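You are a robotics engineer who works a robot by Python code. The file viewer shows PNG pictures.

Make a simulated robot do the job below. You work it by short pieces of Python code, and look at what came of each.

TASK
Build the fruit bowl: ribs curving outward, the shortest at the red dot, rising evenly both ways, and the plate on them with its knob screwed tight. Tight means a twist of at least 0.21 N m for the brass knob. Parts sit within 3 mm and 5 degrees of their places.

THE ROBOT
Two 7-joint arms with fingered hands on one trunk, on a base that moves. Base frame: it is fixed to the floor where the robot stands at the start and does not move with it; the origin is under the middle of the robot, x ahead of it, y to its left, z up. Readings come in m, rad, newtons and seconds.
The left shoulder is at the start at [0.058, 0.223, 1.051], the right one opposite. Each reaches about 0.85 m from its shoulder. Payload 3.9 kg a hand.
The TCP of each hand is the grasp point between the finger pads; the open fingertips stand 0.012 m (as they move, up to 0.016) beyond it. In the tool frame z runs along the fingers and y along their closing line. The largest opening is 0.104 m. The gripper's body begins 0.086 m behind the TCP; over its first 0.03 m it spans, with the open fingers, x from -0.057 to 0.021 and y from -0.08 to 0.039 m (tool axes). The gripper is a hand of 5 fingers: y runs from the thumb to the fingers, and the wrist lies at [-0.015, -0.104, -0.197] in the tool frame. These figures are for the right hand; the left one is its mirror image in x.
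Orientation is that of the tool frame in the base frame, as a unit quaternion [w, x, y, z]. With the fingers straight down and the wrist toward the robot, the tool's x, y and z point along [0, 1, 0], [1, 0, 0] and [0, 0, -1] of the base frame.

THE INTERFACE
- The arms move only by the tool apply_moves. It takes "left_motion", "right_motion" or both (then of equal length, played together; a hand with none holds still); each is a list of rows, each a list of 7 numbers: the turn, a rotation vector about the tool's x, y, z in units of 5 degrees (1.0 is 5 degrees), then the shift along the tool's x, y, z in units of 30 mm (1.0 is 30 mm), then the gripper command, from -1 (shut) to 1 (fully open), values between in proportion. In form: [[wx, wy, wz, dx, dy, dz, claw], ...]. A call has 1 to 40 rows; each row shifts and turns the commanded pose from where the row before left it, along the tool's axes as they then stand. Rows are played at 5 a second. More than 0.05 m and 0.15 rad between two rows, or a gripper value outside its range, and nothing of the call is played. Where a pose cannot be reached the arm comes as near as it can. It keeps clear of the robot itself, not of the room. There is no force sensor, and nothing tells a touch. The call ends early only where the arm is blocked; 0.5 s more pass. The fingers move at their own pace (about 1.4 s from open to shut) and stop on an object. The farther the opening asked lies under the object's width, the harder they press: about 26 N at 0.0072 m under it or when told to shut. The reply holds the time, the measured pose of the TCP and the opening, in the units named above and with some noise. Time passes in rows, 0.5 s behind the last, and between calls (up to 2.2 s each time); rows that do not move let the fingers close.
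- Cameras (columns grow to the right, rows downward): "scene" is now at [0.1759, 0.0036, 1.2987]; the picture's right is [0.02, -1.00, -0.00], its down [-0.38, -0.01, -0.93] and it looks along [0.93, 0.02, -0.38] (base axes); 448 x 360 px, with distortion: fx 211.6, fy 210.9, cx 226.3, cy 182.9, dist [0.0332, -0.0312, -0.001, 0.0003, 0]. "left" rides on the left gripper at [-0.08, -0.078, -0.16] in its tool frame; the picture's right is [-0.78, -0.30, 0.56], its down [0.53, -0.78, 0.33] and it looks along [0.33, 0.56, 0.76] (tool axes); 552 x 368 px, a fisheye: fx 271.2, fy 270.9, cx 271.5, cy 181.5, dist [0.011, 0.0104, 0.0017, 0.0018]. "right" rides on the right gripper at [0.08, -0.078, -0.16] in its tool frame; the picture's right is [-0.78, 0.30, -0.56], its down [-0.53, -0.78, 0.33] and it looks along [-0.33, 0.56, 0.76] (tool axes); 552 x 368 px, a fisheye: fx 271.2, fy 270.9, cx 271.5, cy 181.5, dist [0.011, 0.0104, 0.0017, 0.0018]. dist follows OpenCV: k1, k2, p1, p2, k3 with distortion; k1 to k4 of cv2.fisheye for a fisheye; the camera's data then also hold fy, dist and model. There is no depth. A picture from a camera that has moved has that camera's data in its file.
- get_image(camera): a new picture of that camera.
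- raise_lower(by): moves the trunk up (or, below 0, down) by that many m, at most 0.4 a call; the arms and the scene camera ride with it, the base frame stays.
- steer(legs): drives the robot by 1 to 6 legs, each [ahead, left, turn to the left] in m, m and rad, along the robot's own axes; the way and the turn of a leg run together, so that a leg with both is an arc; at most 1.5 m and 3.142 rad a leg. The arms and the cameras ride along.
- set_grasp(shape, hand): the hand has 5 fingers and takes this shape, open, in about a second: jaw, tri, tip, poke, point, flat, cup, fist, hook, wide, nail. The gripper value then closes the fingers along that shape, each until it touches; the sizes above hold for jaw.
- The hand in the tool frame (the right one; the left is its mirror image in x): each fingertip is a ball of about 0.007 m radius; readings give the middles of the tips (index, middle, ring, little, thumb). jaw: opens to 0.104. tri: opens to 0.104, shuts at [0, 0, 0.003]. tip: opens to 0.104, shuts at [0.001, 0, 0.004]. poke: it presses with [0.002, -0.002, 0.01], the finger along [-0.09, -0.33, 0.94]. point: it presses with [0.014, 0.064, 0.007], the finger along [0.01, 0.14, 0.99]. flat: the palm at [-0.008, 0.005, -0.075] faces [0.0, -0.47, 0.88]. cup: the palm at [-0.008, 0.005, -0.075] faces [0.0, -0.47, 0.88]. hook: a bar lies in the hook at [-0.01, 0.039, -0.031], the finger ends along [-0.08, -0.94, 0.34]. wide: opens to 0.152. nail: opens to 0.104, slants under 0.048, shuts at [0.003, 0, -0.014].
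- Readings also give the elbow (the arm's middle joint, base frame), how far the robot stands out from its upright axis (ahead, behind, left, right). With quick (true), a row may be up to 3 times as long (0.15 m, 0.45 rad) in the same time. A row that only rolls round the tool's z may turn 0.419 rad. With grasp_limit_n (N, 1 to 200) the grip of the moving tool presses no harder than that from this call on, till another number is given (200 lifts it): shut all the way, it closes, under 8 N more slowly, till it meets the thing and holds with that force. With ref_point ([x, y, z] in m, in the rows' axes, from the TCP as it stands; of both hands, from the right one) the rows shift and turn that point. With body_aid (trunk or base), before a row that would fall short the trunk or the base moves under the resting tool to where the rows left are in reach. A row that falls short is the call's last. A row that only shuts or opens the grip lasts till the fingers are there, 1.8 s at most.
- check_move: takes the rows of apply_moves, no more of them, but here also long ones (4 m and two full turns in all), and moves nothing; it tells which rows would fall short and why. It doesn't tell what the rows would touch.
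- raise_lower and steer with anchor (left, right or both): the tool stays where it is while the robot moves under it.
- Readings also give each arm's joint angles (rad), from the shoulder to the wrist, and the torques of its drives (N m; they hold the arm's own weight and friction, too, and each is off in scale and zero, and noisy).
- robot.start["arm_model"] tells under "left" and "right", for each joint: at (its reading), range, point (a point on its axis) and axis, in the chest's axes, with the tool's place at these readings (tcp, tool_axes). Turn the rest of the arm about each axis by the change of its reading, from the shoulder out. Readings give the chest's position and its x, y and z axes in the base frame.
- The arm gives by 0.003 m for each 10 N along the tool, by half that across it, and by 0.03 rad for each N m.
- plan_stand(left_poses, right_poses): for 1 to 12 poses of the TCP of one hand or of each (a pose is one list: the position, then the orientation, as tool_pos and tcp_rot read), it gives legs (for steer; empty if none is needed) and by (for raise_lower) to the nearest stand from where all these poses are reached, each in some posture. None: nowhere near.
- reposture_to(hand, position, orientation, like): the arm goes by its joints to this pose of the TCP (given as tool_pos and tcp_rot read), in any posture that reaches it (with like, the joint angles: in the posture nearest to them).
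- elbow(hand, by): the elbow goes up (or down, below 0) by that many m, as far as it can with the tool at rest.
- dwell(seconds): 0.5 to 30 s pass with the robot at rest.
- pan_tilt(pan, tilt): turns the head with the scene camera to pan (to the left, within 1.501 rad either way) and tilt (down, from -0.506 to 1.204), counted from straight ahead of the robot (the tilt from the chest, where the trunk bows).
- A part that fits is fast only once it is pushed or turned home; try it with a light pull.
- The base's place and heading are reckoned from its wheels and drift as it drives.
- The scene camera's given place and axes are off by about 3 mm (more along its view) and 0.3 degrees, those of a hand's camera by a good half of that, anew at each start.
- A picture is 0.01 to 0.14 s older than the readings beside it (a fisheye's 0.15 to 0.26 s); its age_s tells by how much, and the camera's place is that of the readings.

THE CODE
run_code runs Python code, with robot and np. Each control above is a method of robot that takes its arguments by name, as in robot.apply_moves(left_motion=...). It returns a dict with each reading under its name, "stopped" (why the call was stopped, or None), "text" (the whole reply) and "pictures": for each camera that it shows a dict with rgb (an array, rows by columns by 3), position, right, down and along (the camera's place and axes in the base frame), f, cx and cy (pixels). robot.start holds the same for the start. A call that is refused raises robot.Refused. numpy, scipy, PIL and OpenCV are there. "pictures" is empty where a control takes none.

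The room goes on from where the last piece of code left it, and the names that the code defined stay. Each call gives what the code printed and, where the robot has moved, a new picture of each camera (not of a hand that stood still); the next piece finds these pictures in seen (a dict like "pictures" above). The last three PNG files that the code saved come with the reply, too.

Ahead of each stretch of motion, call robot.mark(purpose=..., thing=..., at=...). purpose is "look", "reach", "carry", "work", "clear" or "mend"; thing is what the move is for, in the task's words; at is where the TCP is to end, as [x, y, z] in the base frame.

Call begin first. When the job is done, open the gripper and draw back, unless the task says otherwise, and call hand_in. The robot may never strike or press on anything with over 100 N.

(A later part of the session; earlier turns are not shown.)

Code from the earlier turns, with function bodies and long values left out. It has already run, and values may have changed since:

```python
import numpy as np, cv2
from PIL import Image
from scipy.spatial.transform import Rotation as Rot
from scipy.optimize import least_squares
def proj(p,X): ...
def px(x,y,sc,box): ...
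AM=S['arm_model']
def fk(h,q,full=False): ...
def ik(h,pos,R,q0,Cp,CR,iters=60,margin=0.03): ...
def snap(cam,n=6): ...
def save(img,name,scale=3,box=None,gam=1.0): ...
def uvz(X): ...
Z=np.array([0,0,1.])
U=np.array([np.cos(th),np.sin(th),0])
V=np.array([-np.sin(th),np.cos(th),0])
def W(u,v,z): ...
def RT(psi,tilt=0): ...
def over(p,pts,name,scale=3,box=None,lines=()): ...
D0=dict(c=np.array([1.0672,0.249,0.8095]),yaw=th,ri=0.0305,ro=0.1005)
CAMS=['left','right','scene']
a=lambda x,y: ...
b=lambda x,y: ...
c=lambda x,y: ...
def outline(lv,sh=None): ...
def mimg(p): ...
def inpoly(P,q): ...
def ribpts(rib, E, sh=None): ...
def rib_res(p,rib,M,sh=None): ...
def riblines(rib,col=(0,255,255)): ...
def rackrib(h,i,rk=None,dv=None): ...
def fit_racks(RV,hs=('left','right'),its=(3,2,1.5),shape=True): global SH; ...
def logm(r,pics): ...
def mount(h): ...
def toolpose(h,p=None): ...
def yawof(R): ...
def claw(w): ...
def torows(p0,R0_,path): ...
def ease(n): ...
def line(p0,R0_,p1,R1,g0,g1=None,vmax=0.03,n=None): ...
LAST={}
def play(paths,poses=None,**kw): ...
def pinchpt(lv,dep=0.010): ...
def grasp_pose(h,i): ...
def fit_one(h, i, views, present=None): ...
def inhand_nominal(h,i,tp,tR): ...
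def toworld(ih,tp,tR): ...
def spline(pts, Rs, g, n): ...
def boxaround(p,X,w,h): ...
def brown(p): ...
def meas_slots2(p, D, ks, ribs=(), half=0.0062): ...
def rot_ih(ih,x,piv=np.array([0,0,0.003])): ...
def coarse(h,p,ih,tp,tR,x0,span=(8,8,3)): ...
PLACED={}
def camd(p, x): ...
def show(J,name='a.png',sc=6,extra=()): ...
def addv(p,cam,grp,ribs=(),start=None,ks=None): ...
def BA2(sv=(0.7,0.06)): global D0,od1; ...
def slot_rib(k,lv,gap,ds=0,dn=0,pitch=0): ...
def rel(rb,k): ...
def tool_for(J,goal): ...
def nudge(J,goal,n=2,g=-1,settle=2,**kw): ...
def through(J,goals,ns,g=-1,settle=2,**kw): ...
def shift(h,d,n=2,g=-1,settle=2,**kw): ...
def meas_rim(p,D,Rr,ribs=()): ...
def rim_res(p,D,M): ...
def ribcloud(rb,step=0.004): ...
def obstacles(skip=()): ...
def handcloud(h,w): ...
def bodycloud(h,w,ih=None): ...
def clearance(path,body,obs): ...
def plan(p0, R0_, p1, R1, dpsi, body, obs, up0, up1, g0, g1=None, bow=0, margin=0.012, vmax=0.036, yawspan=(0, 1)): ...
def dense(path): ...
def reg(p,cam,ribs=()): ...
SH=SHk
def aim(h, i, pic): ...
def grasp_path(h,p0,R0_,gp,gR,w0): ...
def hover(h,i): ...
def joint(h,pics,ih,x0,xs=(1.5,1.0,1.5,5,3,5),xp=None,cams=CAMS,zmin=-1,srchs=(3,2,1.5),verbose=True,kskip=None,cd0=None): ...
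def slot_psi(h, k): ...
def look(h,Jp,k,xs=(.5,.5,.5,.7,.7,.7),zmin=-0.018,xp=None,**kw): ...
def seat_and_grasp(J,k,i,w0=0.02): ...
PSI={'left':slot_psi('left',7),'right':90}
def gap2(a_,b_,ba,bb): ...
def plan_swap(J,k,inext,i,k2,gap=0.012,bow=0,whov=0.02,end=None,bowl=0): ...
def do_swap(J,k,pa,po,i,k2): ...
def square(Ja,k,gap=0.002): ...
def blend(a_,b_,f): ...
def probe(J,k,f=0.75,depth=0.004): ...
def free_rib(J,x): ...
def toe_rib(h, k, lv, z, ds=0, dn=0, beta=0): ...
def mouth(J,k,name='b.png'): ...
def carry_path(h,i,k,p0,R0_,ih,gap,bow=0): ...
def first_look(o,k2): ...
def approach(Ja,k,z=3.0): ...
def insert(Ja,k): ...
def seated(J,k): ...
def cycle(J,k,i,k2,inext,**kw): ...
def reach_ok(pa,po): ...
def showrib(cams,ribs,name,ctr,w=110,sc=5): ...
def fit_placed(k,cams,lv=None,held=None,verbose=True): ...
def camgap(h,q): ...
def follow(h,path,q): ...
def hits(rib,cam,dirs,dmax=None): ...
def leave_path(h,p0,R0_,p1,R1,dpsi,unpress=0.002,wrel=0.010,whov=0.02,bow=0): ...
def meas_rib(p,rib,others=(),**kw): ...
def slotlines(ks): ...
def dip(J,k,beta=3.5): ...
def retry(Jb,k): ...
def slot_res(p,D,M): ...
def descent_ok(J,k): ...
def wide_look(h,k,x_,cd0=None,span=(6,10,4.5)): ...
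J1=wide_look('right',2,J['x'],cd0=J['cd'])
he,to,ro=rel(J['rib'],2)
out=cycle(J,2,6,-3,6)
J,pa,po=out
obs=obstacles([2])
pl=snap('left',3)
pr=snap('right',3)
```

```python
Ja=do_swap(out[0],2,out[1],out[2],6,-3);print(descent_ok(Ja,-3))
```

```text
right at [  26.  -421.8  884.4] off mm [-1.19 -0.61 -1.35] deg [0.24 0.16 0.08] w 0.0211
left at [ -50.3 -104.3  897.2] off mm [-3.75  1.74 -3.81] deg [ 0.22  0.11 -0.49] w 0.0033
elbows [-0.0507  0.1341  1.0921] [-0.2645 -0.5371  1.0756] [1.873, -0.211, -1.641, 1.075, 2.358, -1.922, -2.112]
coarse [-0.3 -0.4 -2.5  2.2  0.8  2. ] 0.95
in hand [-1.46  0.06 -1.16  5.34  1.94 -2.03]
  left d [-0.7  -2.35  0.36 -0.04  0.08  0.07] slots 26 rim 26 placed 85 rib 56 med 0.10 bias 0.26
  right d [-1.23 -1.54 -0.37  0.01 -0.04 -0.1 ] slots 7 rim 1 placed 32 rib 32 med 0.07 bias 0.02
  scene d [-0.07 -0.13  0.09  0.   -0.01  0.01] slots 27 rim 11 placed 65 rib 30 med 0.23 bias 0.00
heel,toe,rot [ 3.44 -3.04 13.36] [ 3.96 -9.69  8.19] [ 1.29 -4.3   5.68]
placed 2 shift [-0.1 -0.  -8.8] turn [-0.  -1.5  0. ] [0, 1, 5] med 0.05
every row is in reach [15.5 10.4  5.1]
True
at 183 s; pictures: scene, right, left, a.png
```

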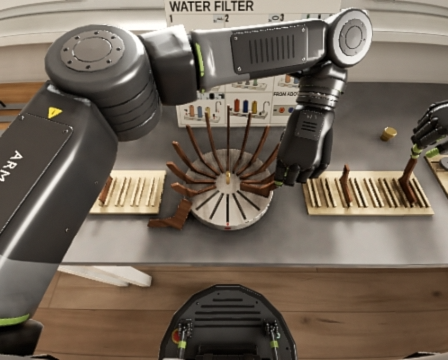

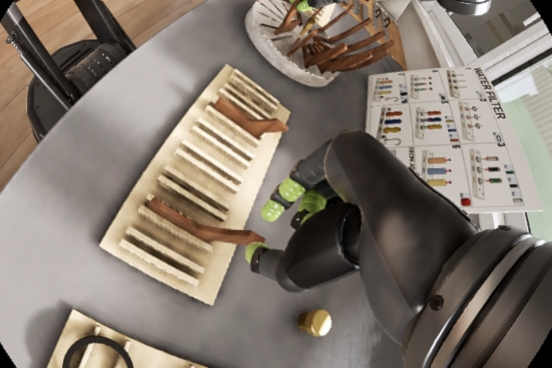

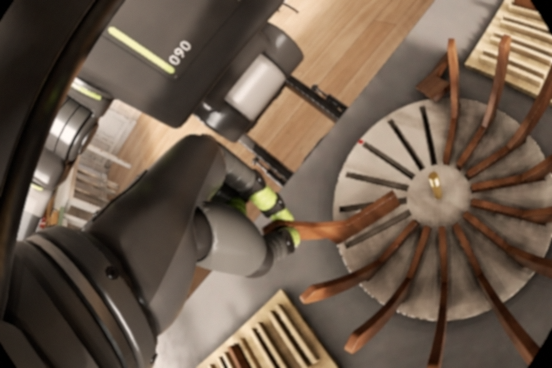

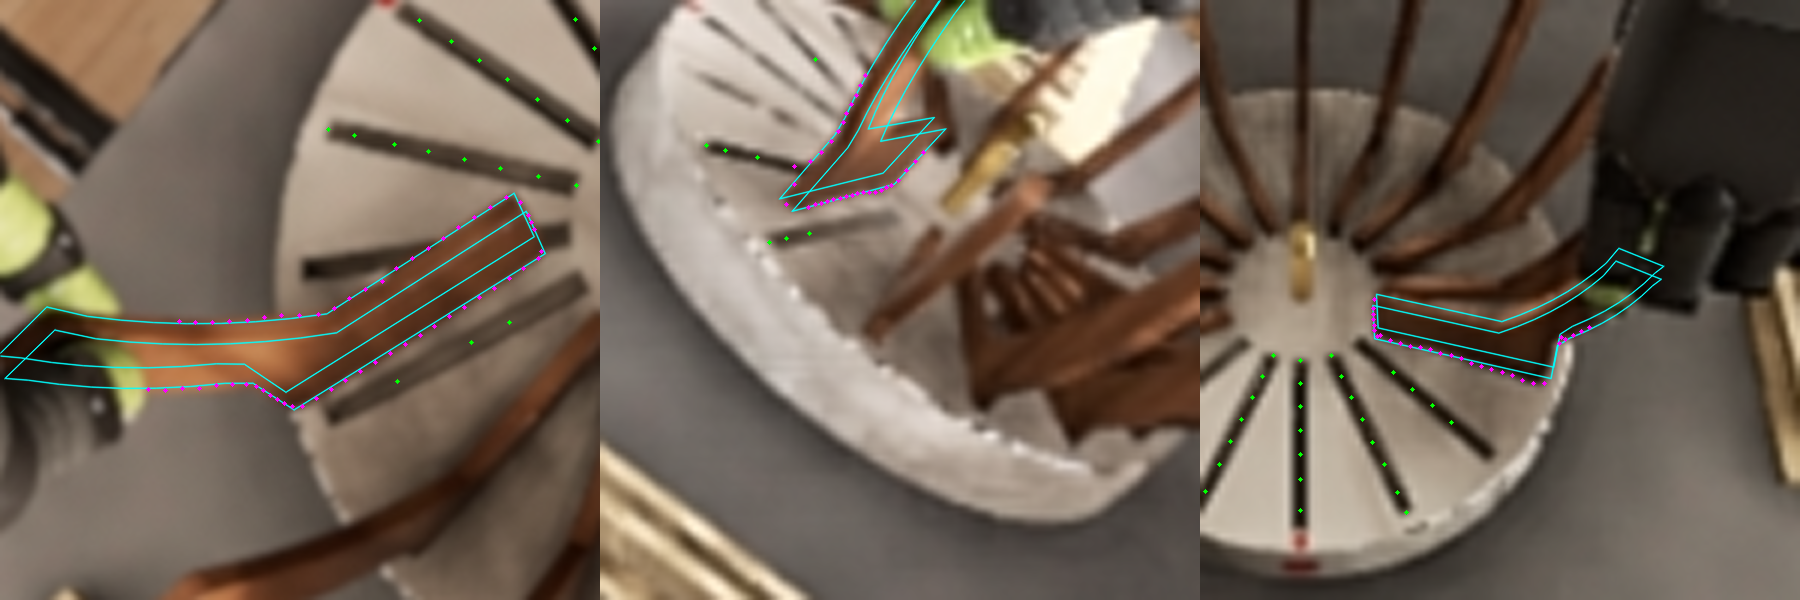

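```python
PLACED.pop(2)
P={c_:snap(c_,6) for c_ in CAMS};PF=P
save(P['scene']['rgb'],'a.png',8,(120,130,290,250),0.7)
save(P['left']['rgb'],'b.png',8,(370,10,540,140),0.7)
save(P['right']['rgb'],'c.png',8,(235,0,415,100),0.7)
```

```text
at 183 s; pictures: a.png, b.png, c.png
```

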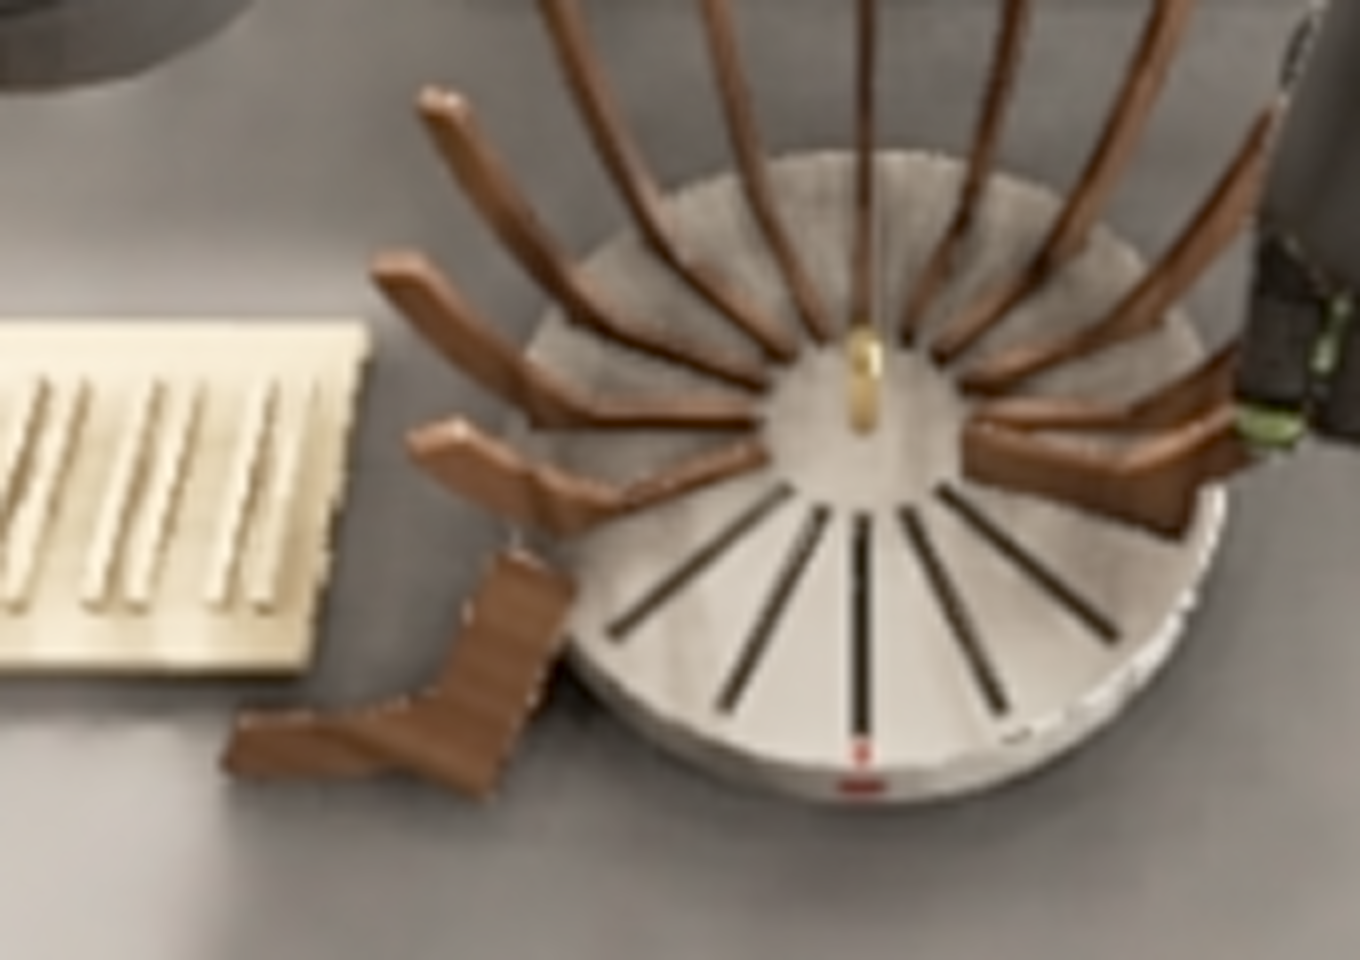

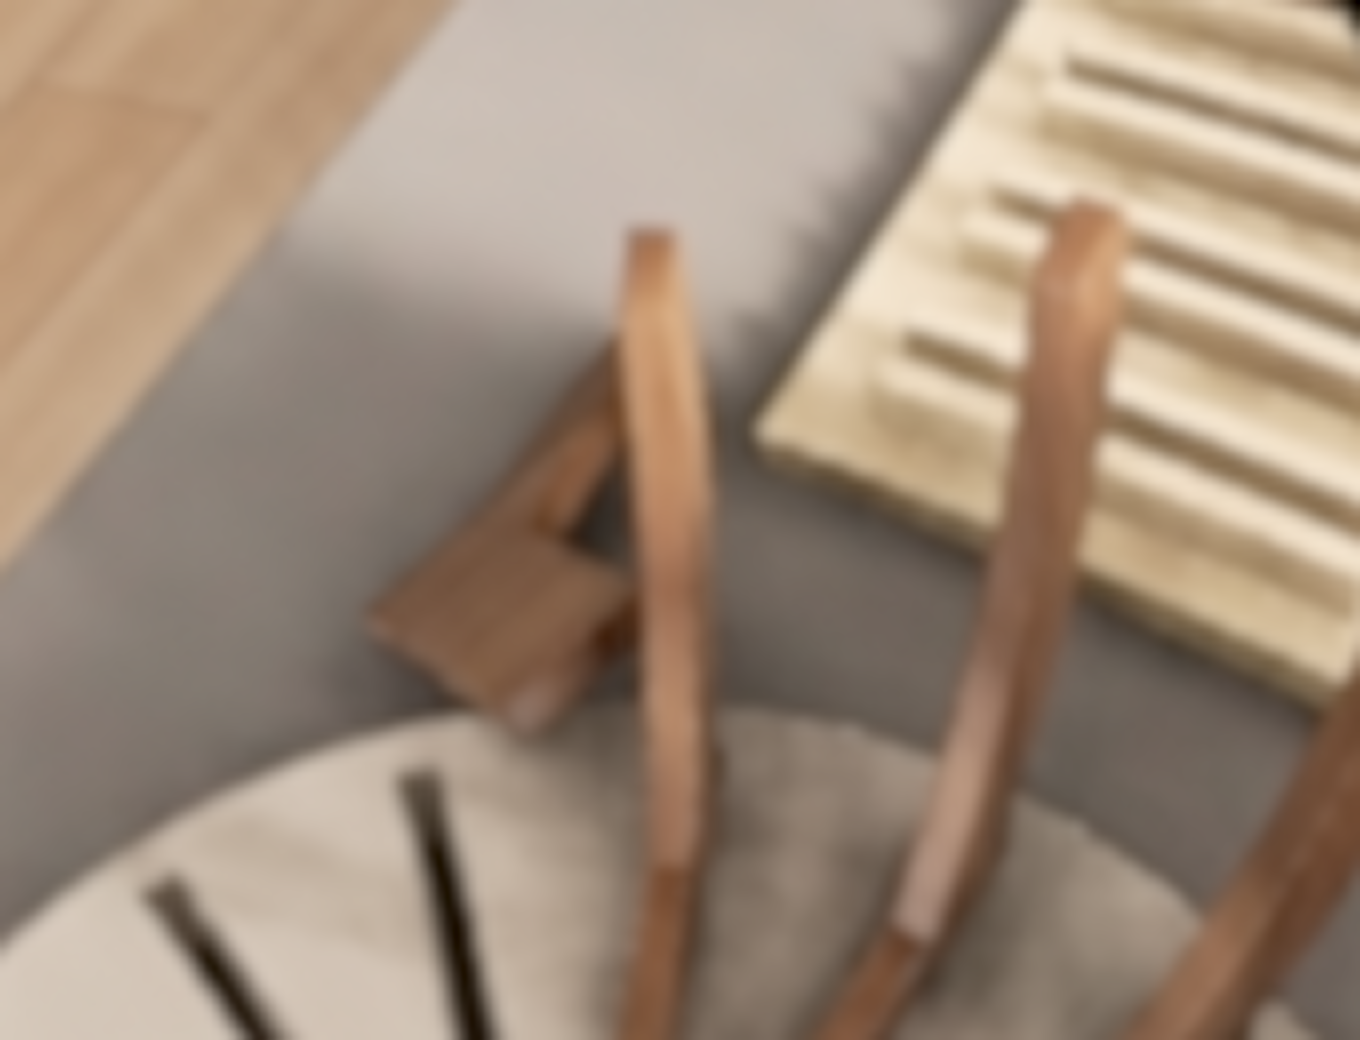

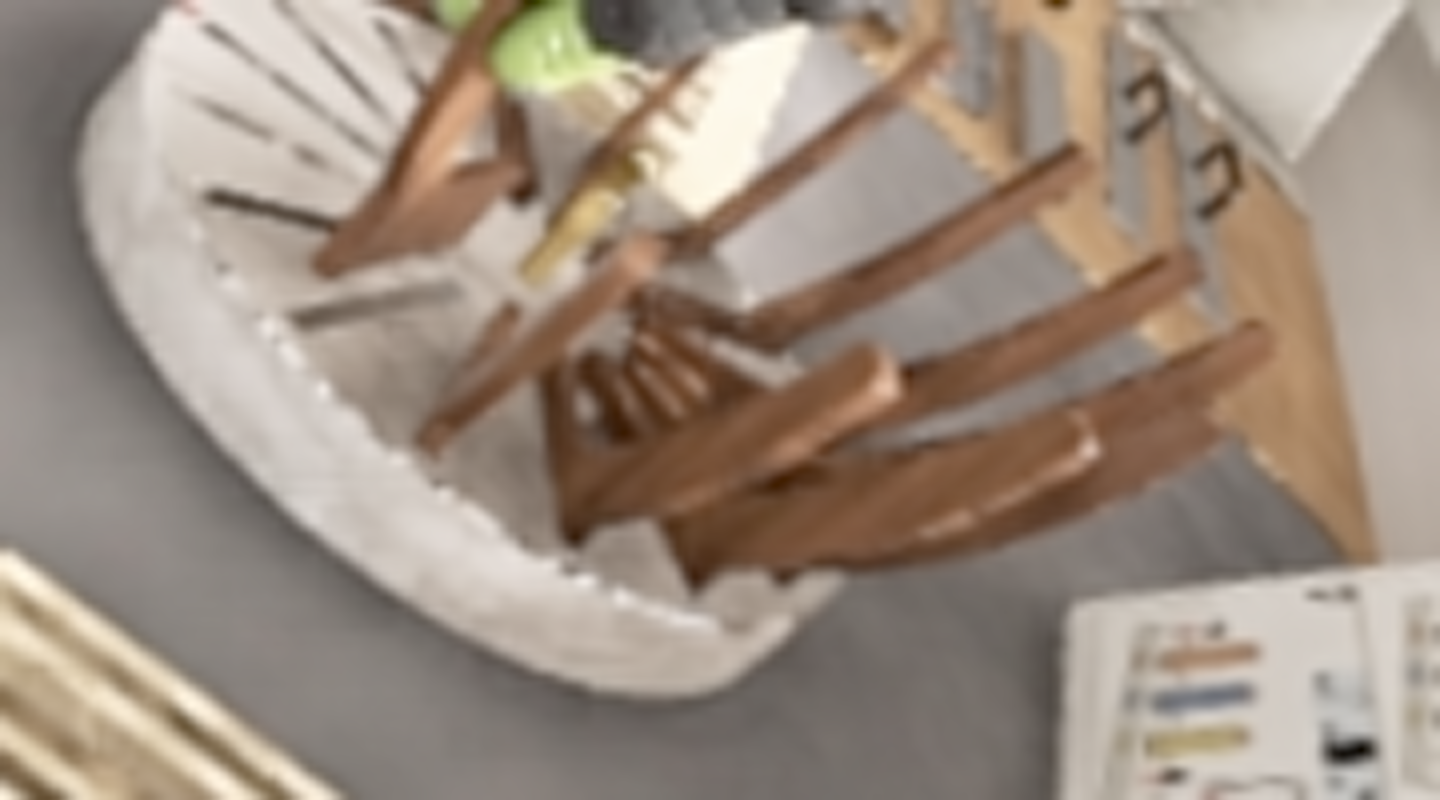

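```python
Pq,t=outline(2);print(np.round(Pq*1e3,1),t,pinchpt(2))
cs=Ja['cams'];ps=dict(cs['scene'],rgb=PF['scene']['rgb']);pl=dict(cs['left'],rgb=PF['left']['rgb'])
bs=(120,130);bl=(370,10)
L,hf=SH[:2]*1e-3;y=t/2
obs_=[(ps,px(575,582,8,bs),[-L,y,-hf]),(ps,px(510,548,8,bs),[-L,y,0]),(ps,px(487,798,8,bs),[0,y,-hf]),(ps,px(440,688,8,bs),[Pq[-2][0],y,0]),(ps,px(222,765,8,bs),[Pq[10][0],y,Pq[10][1]]),(ps,px(238,718,8,bs),[Pq[11][0],y,Pq[11][1]]),
 (pl,px(370,622,8,bl),[0,y,-hf]),(pl,px(508,718,8,bl),[-L,y,-hf]),(pl,px(545,535,8,bl),[Pq[-2][0],y,0])]
Rg=np.c_[-0.85*U+0.3*V-0.43*Z,-0.45*U+0.15*V+0.88*Z,0.33*U+0.94*V];u_,_,vt=np.linalg.svd(Rg);Rg=u_@vt
def mkf(x):return dict(lv=2,p=W(-0.09,0.14,0.785)+x[:3]*1e-3,R=Rot.from_rotvec(np.radians(x[3:6])).as_matrix()@Rg)
def f(x):
    rb=mkf(x);return np.concatenate([proj(p,rb['p']+rb['R']@q)-uv for p,uv,q in obs_])
s=least_squares(f,np.zeros(6));FR=mkf(s.x);print(np.round(s.fun,1))
for q in ([-L,-y,-hf],[-L,-y,0],[0,-y,-hf],[Pq[10][0],-y,Pq[10][1]],[Pq[11][0],-y,Pq[11][1]]):X=FR['p']+FR['R']@q;print(np.round(uvz(X)*1e3,1),round(np.linalg.norm((X-D0['c'])[:2])*1e3,1))
print(np.round(np.c_[U,V,Z].T@FR['R'],3))
Image.fromarray(np.hstack([over(ps,[],None,10,(135,180,215,245),riblines(FR)),over(pl,[],None,10,(395,40,475,105),riblines(FR))])).save('a.png')
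```

```text
[[-67.9 -24.8]
 [  0.  -24.8]
 [  0.    0. ]
 [  2.6   5.8]
 [  6.9  11.6]
 [ 10.7  17.5]
 [ 14.1  23.3]
 [ 17.1  29.1]
 [ 19.8  34.9]
 [ 22.1  40.7]
 [ 24.2  44.1]
 [  8.5  49. ]
 [  5.9  40.7]
 [  3.1  34.9]
 [ -0.1  29.1]
 [ -3.5  23.3]
 [ -7.3  17.5]
 [-11.5  11.6]
 [-16.    5.8]
 [-21.    0. ]
 [-67.9   0. ]] 0.0049831405057854375 [0.0122 0.     0.0365]
[ 0.8 -0.2 -1.2 -0.7 -0.5 -0.1 -0.8  0.6  1.   0.4 -0.3 -0.8  0.8 -0.5  0.   0.2 -1.2  0.6]
[-58.2  76.2 815.6] 95.2
[-48.9  98.7 820.3] 110.1
[-107.5  104.3  778.4] 148.6
[-99.1 176.9 778.1] 202.6
[-85.9 174.9 787.6] 194.8
[[-0.726 -0.576  0.376]
 [ 0.415  0.07   0.907]
 [-0.548  0.815  0.188]]
at 183 s; pictures: a.png
```

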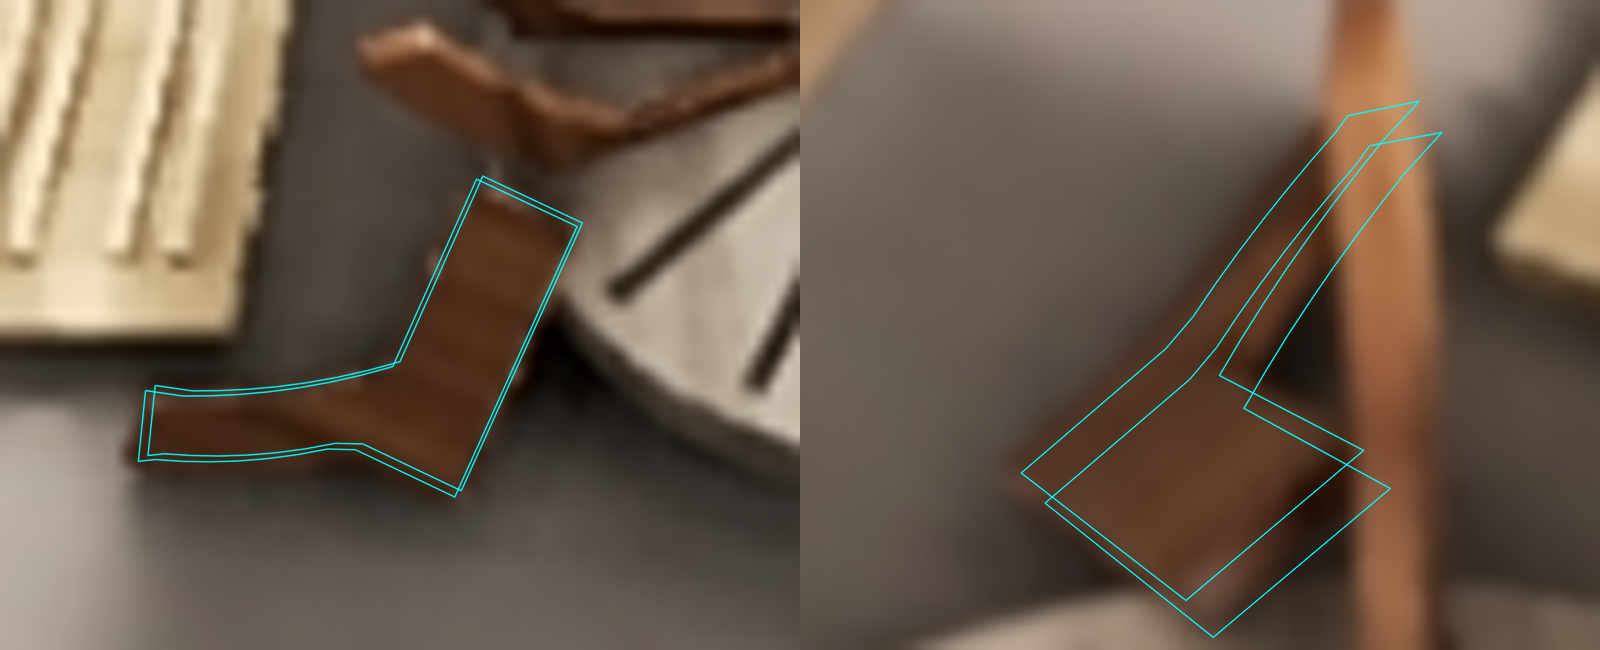

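```python
robot.mark(purpose="carry",thing="rib of level 3",at=tool_for(Ja,toe_rib('left',-3,3,3,1.5,-1.4,3.5))[0].tolist())
J=approach(Ja,-3);show(J,sc=4);mouth(J,-3);print(LAST['r']['left_fingertips'],LAST['r']['left_joint angles'])
```

```text
left at [ -43.  -102.6  890.6] off mm [ 2.64  2.59 -0.23] deg [ 0.01 -0.07  0.45] w 0.0033
heel,toe,rot [-0.02  3.24  6.8 ] [0.11 2.14 2.77] [ 0.28 -3.4   0.94]
in hand [-1.6  -0.03 -1.03  5.55  1.92 -2.47] {'left': (36, 0.29), 'right': (20, 0.09), 'scene': (12, 0.08)}
[[-0.0049, 0.0069, 0.0043], [0.0088, -0.0015, -0.0594], [0.0251, -0.0048, -0.0654], [0.0367, -0.0045, -0.0698], [-0.0039, -0.0081, 0.002]] [1.857, -0.271, -1.655, 0.986, 2.316, -2.004, -2.213]
at 184 s; pictures: scene, left, a.png, b.png
```

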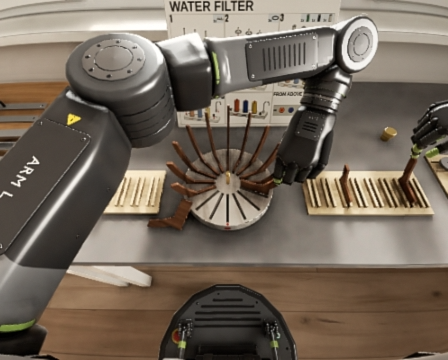

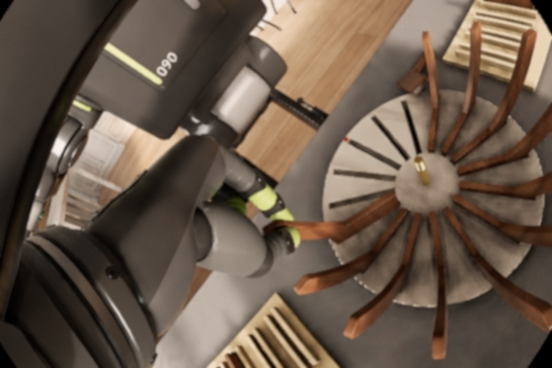

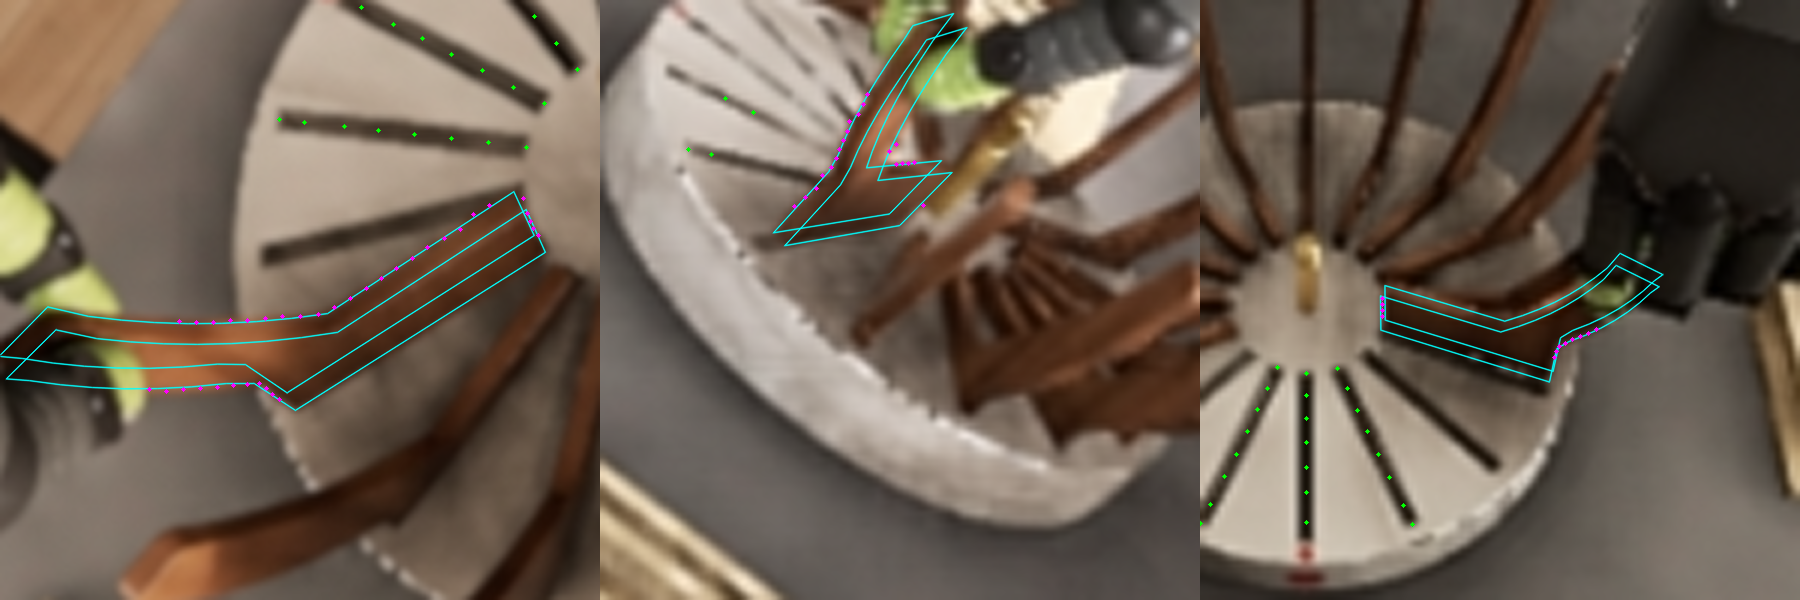

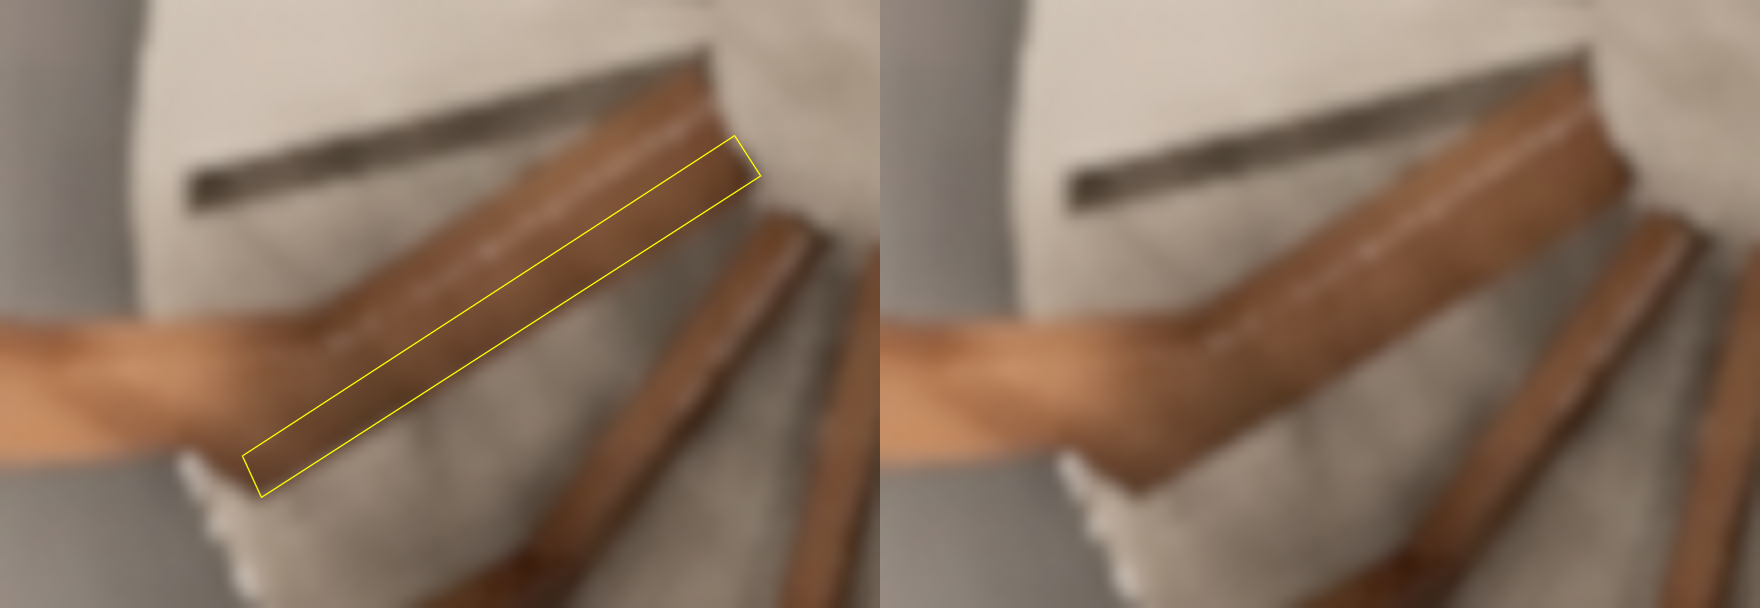

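```python
J=dip(J,-3);mouth(J,-3);print(LAST['r']['left_joint angles'],AM['left']['range'])
```

```text
left at [ -46.8 -107.9  882. ] off mm [ 0.41 -3.86  4.12] deg [-0.14  0.15 -0.09] w 0.0036
heel,toe,rot [-2.14 -7.13 -2.59] [-2.13 -8.08 -3.32] [-4.45 -0.64  0.77]
in hand [-2.97  0.85  0.17  1.13  1.3  -3.46] change [-1.4  0.9  1.2 -4.4 -0.6 -1. ] [12.39, 0.35, 3.74, -0.34, -0.07, -0.38, -0.14] {'left': (8, 0.3), 'right': (10, 0.49), 'scene': (9, 0.59)}
[1.841, -0.297, -1.669, 0.974, 2.295, -2.016, -2.21] [[-1.15192, 2.96706], [-0.40143, 2.56563], [-2.56563, 2.56563], [0.03491, 2.51327], [-2.86234, 2.86234], [-2.00713, 2.00713], [-3.00197, 3.00197]]
at 186 s; pictures: scene, left, b.png
```

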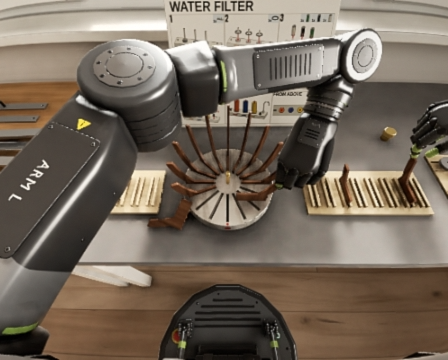

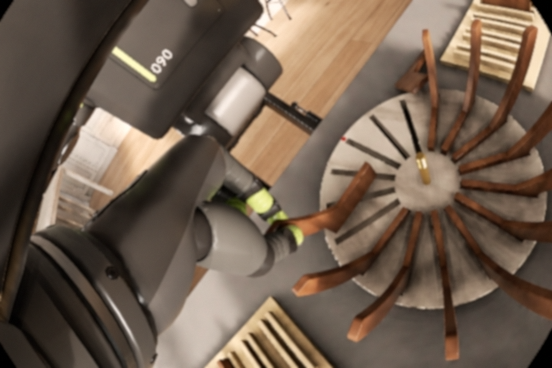

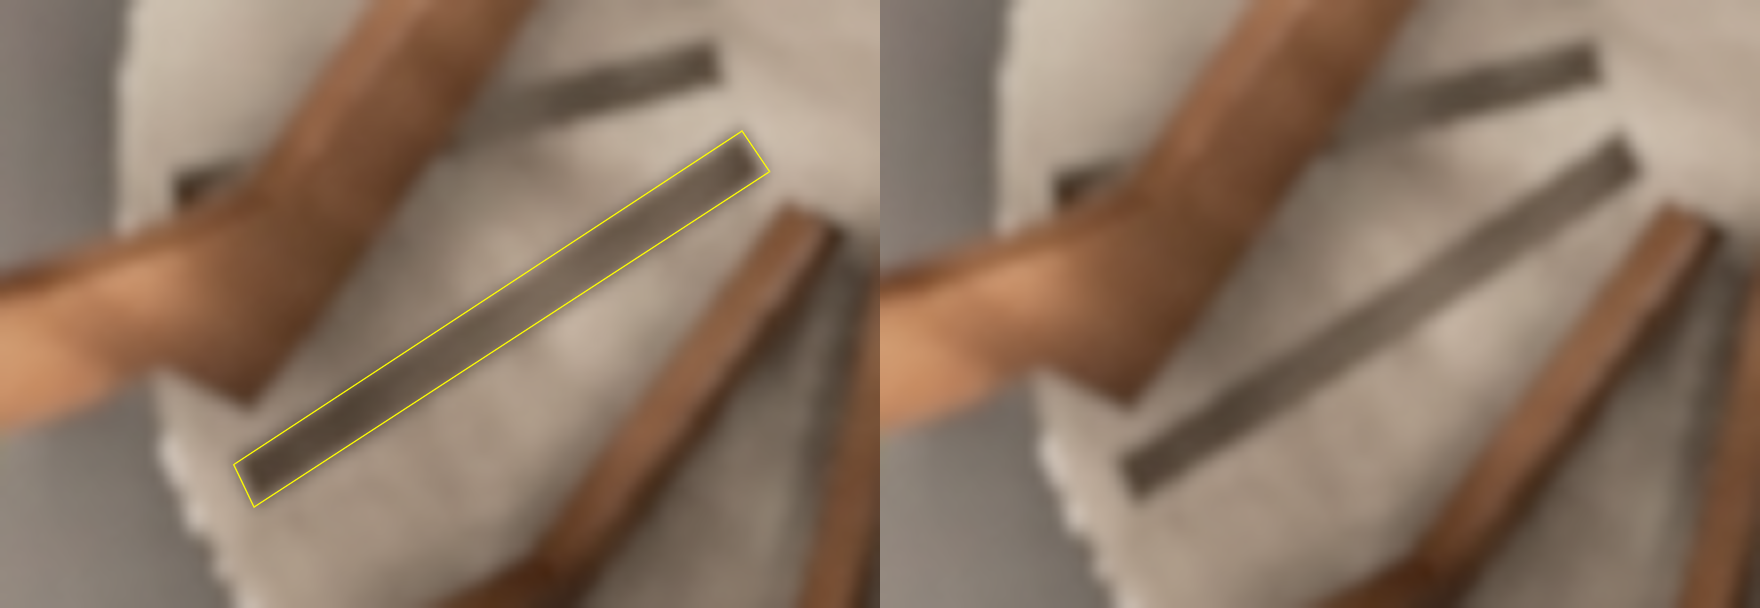

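```python
Jw=wide_look('left',-3,np.array([-2,0.5,0,-4,1,-20.]),cd0=J['cd'],span=(12,14,7.5));print(LAST['r']['left_fingertips'],LAST['r']['left_width'])
for k_ in LAST['r']:
    if k_ not in('pictures','text'):print(k_,LAST['r'][k_])
```

```text
coarse [ -2.    0.5   0.   -3.    2.5 -20. ] 0.95
in hand [ -1.3   -0.53  -2.06   3.18  -0.7  -25.55]
  left d [-1.55 -0.71  0.16 -0.07  0.07  0.03] slots 36 rim 26 placed 99 rib 57 med 0.17 bias 0.08
  right d [-0.81 -0.28  0.05 -0.03  0.01 -0.  ] slots 5 rim 1 placed 27 rib 54 med 0.25 bias 0.18
  scene d [-0.22  0.03  0.04  0.   -0.05 -0.03] slots 22 rim 11 placed 67 rib 41 med 0.25 bias 0.22
heel,toe,rot [-2.35 -9.18  0.76] [  2.99 -35.38   3.98] [-2.16  2.36 22.75]
[[-0.0009, 0.0059, 0.0024], [0.0088, -0.0015, -0.0594], [0.0251, -0.0048, -0.0654], [0.0367, -0.0045, -0.0698], [-0.0064, -0.0069, 0.0019]] 0.0036
stopped None
clock 186.1
left_tool_pos [0.9938, 0.1569, 0.882]
left_tcp_rot [-0.016, -0.423, 0.905, 0.046]
left_width 0.0036
left_shape tip
left_fingertips [[-0.0009, 0.0059, 0.0024], [0.0088, -0.0015, -0.0594], [0.0251, -0.0048, -0.0654], [0.0367, -0.0045, -0.0698], [-0.0064, -0.0069, 0.0019]]
left_joint angles [1.841, -0.297, -1.669, 0.974, 2.295, -2.016, -2.21]
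left_joint torques [12.39, 0.35, 3.74, -0.34, -0.07, -0.38, -0.14]
left_elbow [1.0347, 0.3689, 1.0837]
right_tool_pos [0.9871, -0.1672, 0.8845]
right_tcp_rot [-0.002, 0.13, 0.991, -0.002]
right_width 0.0211
right_shape tip
right_fingertips [[-0.0004, 0.016, 0.0039], [-0.0084, -0.0023, -0.0462], [-0.0249, -0.0072, -0.0544], [-0.0364, -0.0081, -0.0619], [-0.0003, -0.0178, 0.0027]]
right_joint angles [2.032, 1.326, -1.841, 1.44, 2.274, -1.518, -1.456]
right_joint torques [8.85, -3.85, 6.57, 0.58, 0.45, -0.11, -0.02]
right_elbow [0.6774, -0.2054, 1.0756]
left joints allow a turn about the tool's z of [0.175, -2.793]
trunk travel left (down, up) [-0.175, 0.216]
robot x, y, heading [0.6546, 0.3528, -0.24]
stands out [0.53, 0.423, 0.288, 0.603]
chest position [0.6763, 0.3429, 1.0578]
chest axes [[0.9572, -0.2368, -0.1662], [0.2406, 0.9706, 0.0031], [0.1606, -0.043, 0.9861]]
head pan, tilt [0.002, 0.848]
at 186 s; pictures: a.png
```

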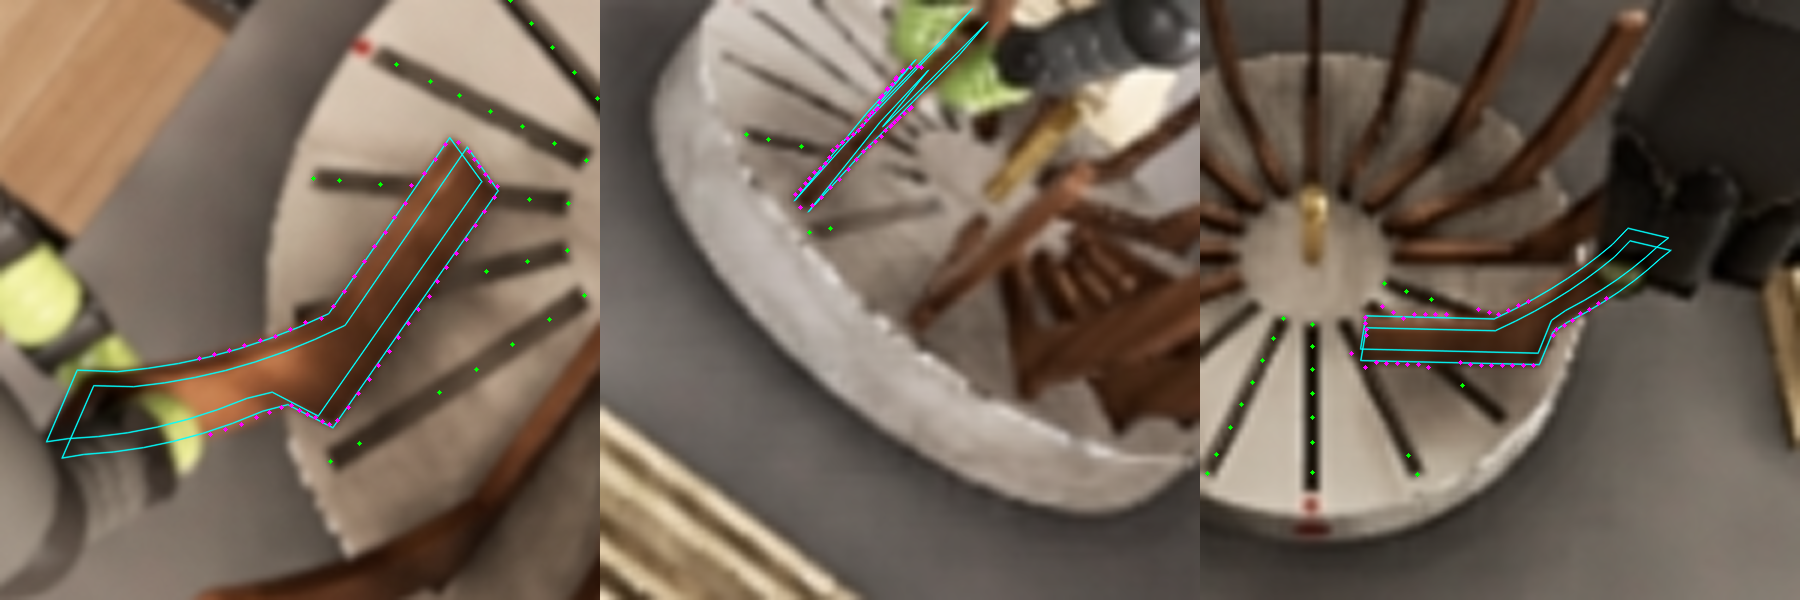

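```python
r=LAST['r'];Cp=np.array(r['chest position']);CR=np.array(r['chest axes']).T
def family(h,p,R,q0,Cp,CR,n=40,st=0.06):
    q,ok=ik(h,p,R,q0,Cp,CR,margin=-0.3);out=[]
    for sg in(1,-1):
        qq=q.copy();prev=None;L_=[]
        for i in range(n):
            pp,Rc,pts,ax=fk(h,qq,True);Jm=np.r_[np.cross(ax,pp-pts).T,0.3*ax.T];nv=np.linalg.svd(Jm)[2][-1]
            nv=nv*(sg*np.sign(nv[2]) if prev is None else np.sign(nv@prev));prev=nv
            qq,ok=ik(h,p,R,qq+st*nv,Cp,CR,margin=-0.3)
            if not ok:break
            L_.append(qq.copy())
        out=L_[::-1]+[q] if sg==1 else out+L_
    lo,hi=np.array(AM[h]['range']).T
    return [(np.minimum(x-lo,hi-x).min(),int(np.minimum(x-lo,hi-x).argmin())+1,x,uvz(Cp+CR@fk(h,x,True)[2][3])) for x in out]
p1,R1=tool_for(J,slot_rib(-3,3,-0.019));R1=RT(slot_psi('left',-3));
for dz in(0,0.04,0.08,0.12):
    F=family('left',p1,R1,r['left_joint angles'],Cp+dz*Z,CR)
    print('dz',dz)
    for m,j,x,el in F[::6]:
        if m>-0.2:print('  ',round(m,2),j,np.round(x,2),np.round(el,3),round(camgap('left',x),3))
print(uvz(np.array(r['left_elbow'])))
```

```text
dz 0
   -0.09 6 [ 1.6  -0.25 -1.33  1.09  1.91 -2.1  -2.03] [-0.055  0.118  1.015] 0.043
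   0.04 6 [ 1.74 -0.23 -1.54  1.09  2.11 -1.96 -2.1 ] [-0.051  0.123  1.055] 0.05
   0.16 2 [ 1.89 -0.24 -1.75  1.09  2.32 -1.84 -2.19] [-0.055  0.12   1.096] 0.061
   0.12 2 [ 2.02 -0.28 -1.95  1.09  2.52 -1.74 -2.31] [-0.066  0.109  1.133] 0.073
   0.05 2 [ 2.15 -0.35 -2.15  1.09  2.74 -1.67 -2.44] [-0.084  0.091  1.164] 0.083
   -0.1 5 [ 2.27 -0.43 -2.35  1.09  2.96 -1.63 -2.58] [-0.106  0.067  1.188] 0.092
dz 0.04
   -0.19 6 [ 1.4  -0.29 -1.18  1.09  1.63 -2.2  -2.04] [-0.071  0.108  0.998] 0.046
   -0.04 6 [ 1.54 -0.25 -1.38  1.09  1.85 -2.05 -2.07] [-0.058  0.119  1.034] 0.047
   0.09 6 [ 1.68 -0.24 -1.59  1.09  2.06 -1.91 -2.13] [-0.052  0.123  1.074] 0.054
   0.15 2 [ 1.82 -0.25 -1.8   1.09  2.27 -1.79 -2.22] [-0.053  0.118  1.114] 0.065
   0.11 2 [ 1.95 -0.3  -2.    1.09  2.48 -1.69 -2.33] [-0.062  0.105  1.151] 0.076
   0.04 2 [ 2.08 -0.36 -2.2   1.09  2.7  -1.61 -2.45] [-0.078  0.086  1.182] 0.086
   -0.07 5 [ 2.19 -0.45 -2.39  1.09  2.93 -1.56 -2.59] [-0.099  0.062  1.205] 0.094
dz 0.08
   -0.14 6 [ 1.34 -0.28 -1.23  1.06  1.57 -2.14 -2.11] [-0.076  0.11   1.02 ] 0.05
   0.0 6 [ 1.48 -0.25 -1.43  1.06  1.79 -2.   -2.12] [-0.062  0.119  1.055] 0.052
   0.14 6 [ 1.61 -0.24 -1.64  1.06  2.01 -1.87 -2.17] [-0.054  0.12   1.093] 0.059
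   0.14 2 [ 1.75 -0.27 -1.84  1.06  2.22 -1.74 -2.25] [-0.054  0.114  1.131] 0.069
   0.09 2 [ 1.88 -0.31 -2.05  1.06  2.44 -1.64 -2.35] [-0.061  0.1    1.167] 0.079
   0.02 2 [ 2.   -0.39 -2.24  1.06  2.67 -1.56 -2.47] [-0.074  0.08   1.197] 0.088
   -0.07 2 [ 2.1  -0.48 -2.43  1.06  2.9  -1.51 -2.6 ] [-0.093  0.056  1.219] 0.095
dz 0.12
   -0.08 6 [ 1.29 -0.28 -1.27  1.02  1.5  -2.09 -2.18] [-0.083  0.11   1.044] 0.055
   0.05 6 [ 1.42 -0.26 -1.48  1.02  1.73 -1.96 -2.18] [-0.068  0.116  1.076] 0.057
   0.14 2 [ 1.55 -0.26 -1.68  1.02  1.96 -1.82 -2.22] [-0.059  0.116  1.112] 0.064
   0.12 2 [ 1.68 -0.29 -1.89  1.02  2.18 -1.7  -2.29] [-0.057  0.108  1.148] 0.073
   0.06 2 [ 1.8  -0.34 -2.1   1.02  2.41 -1.6  -2.38] [-0.061  0.093  1.181] 0.082
   -0.01 2 [ 1.91 -0.41 -2.29  1.02  2.64 -1.52 -2.49] [-0.072  0.073  1.209] 0.09
   -0.1 2 [ 2.   -0.5  -2.49  1.02  2.88 -1.47 -2.62] [-0.089  0.05   1.231] 0.097
[-0.0613  0.1081  1.0837]
at 186 s; pictures: none, as the robot has not moved
```

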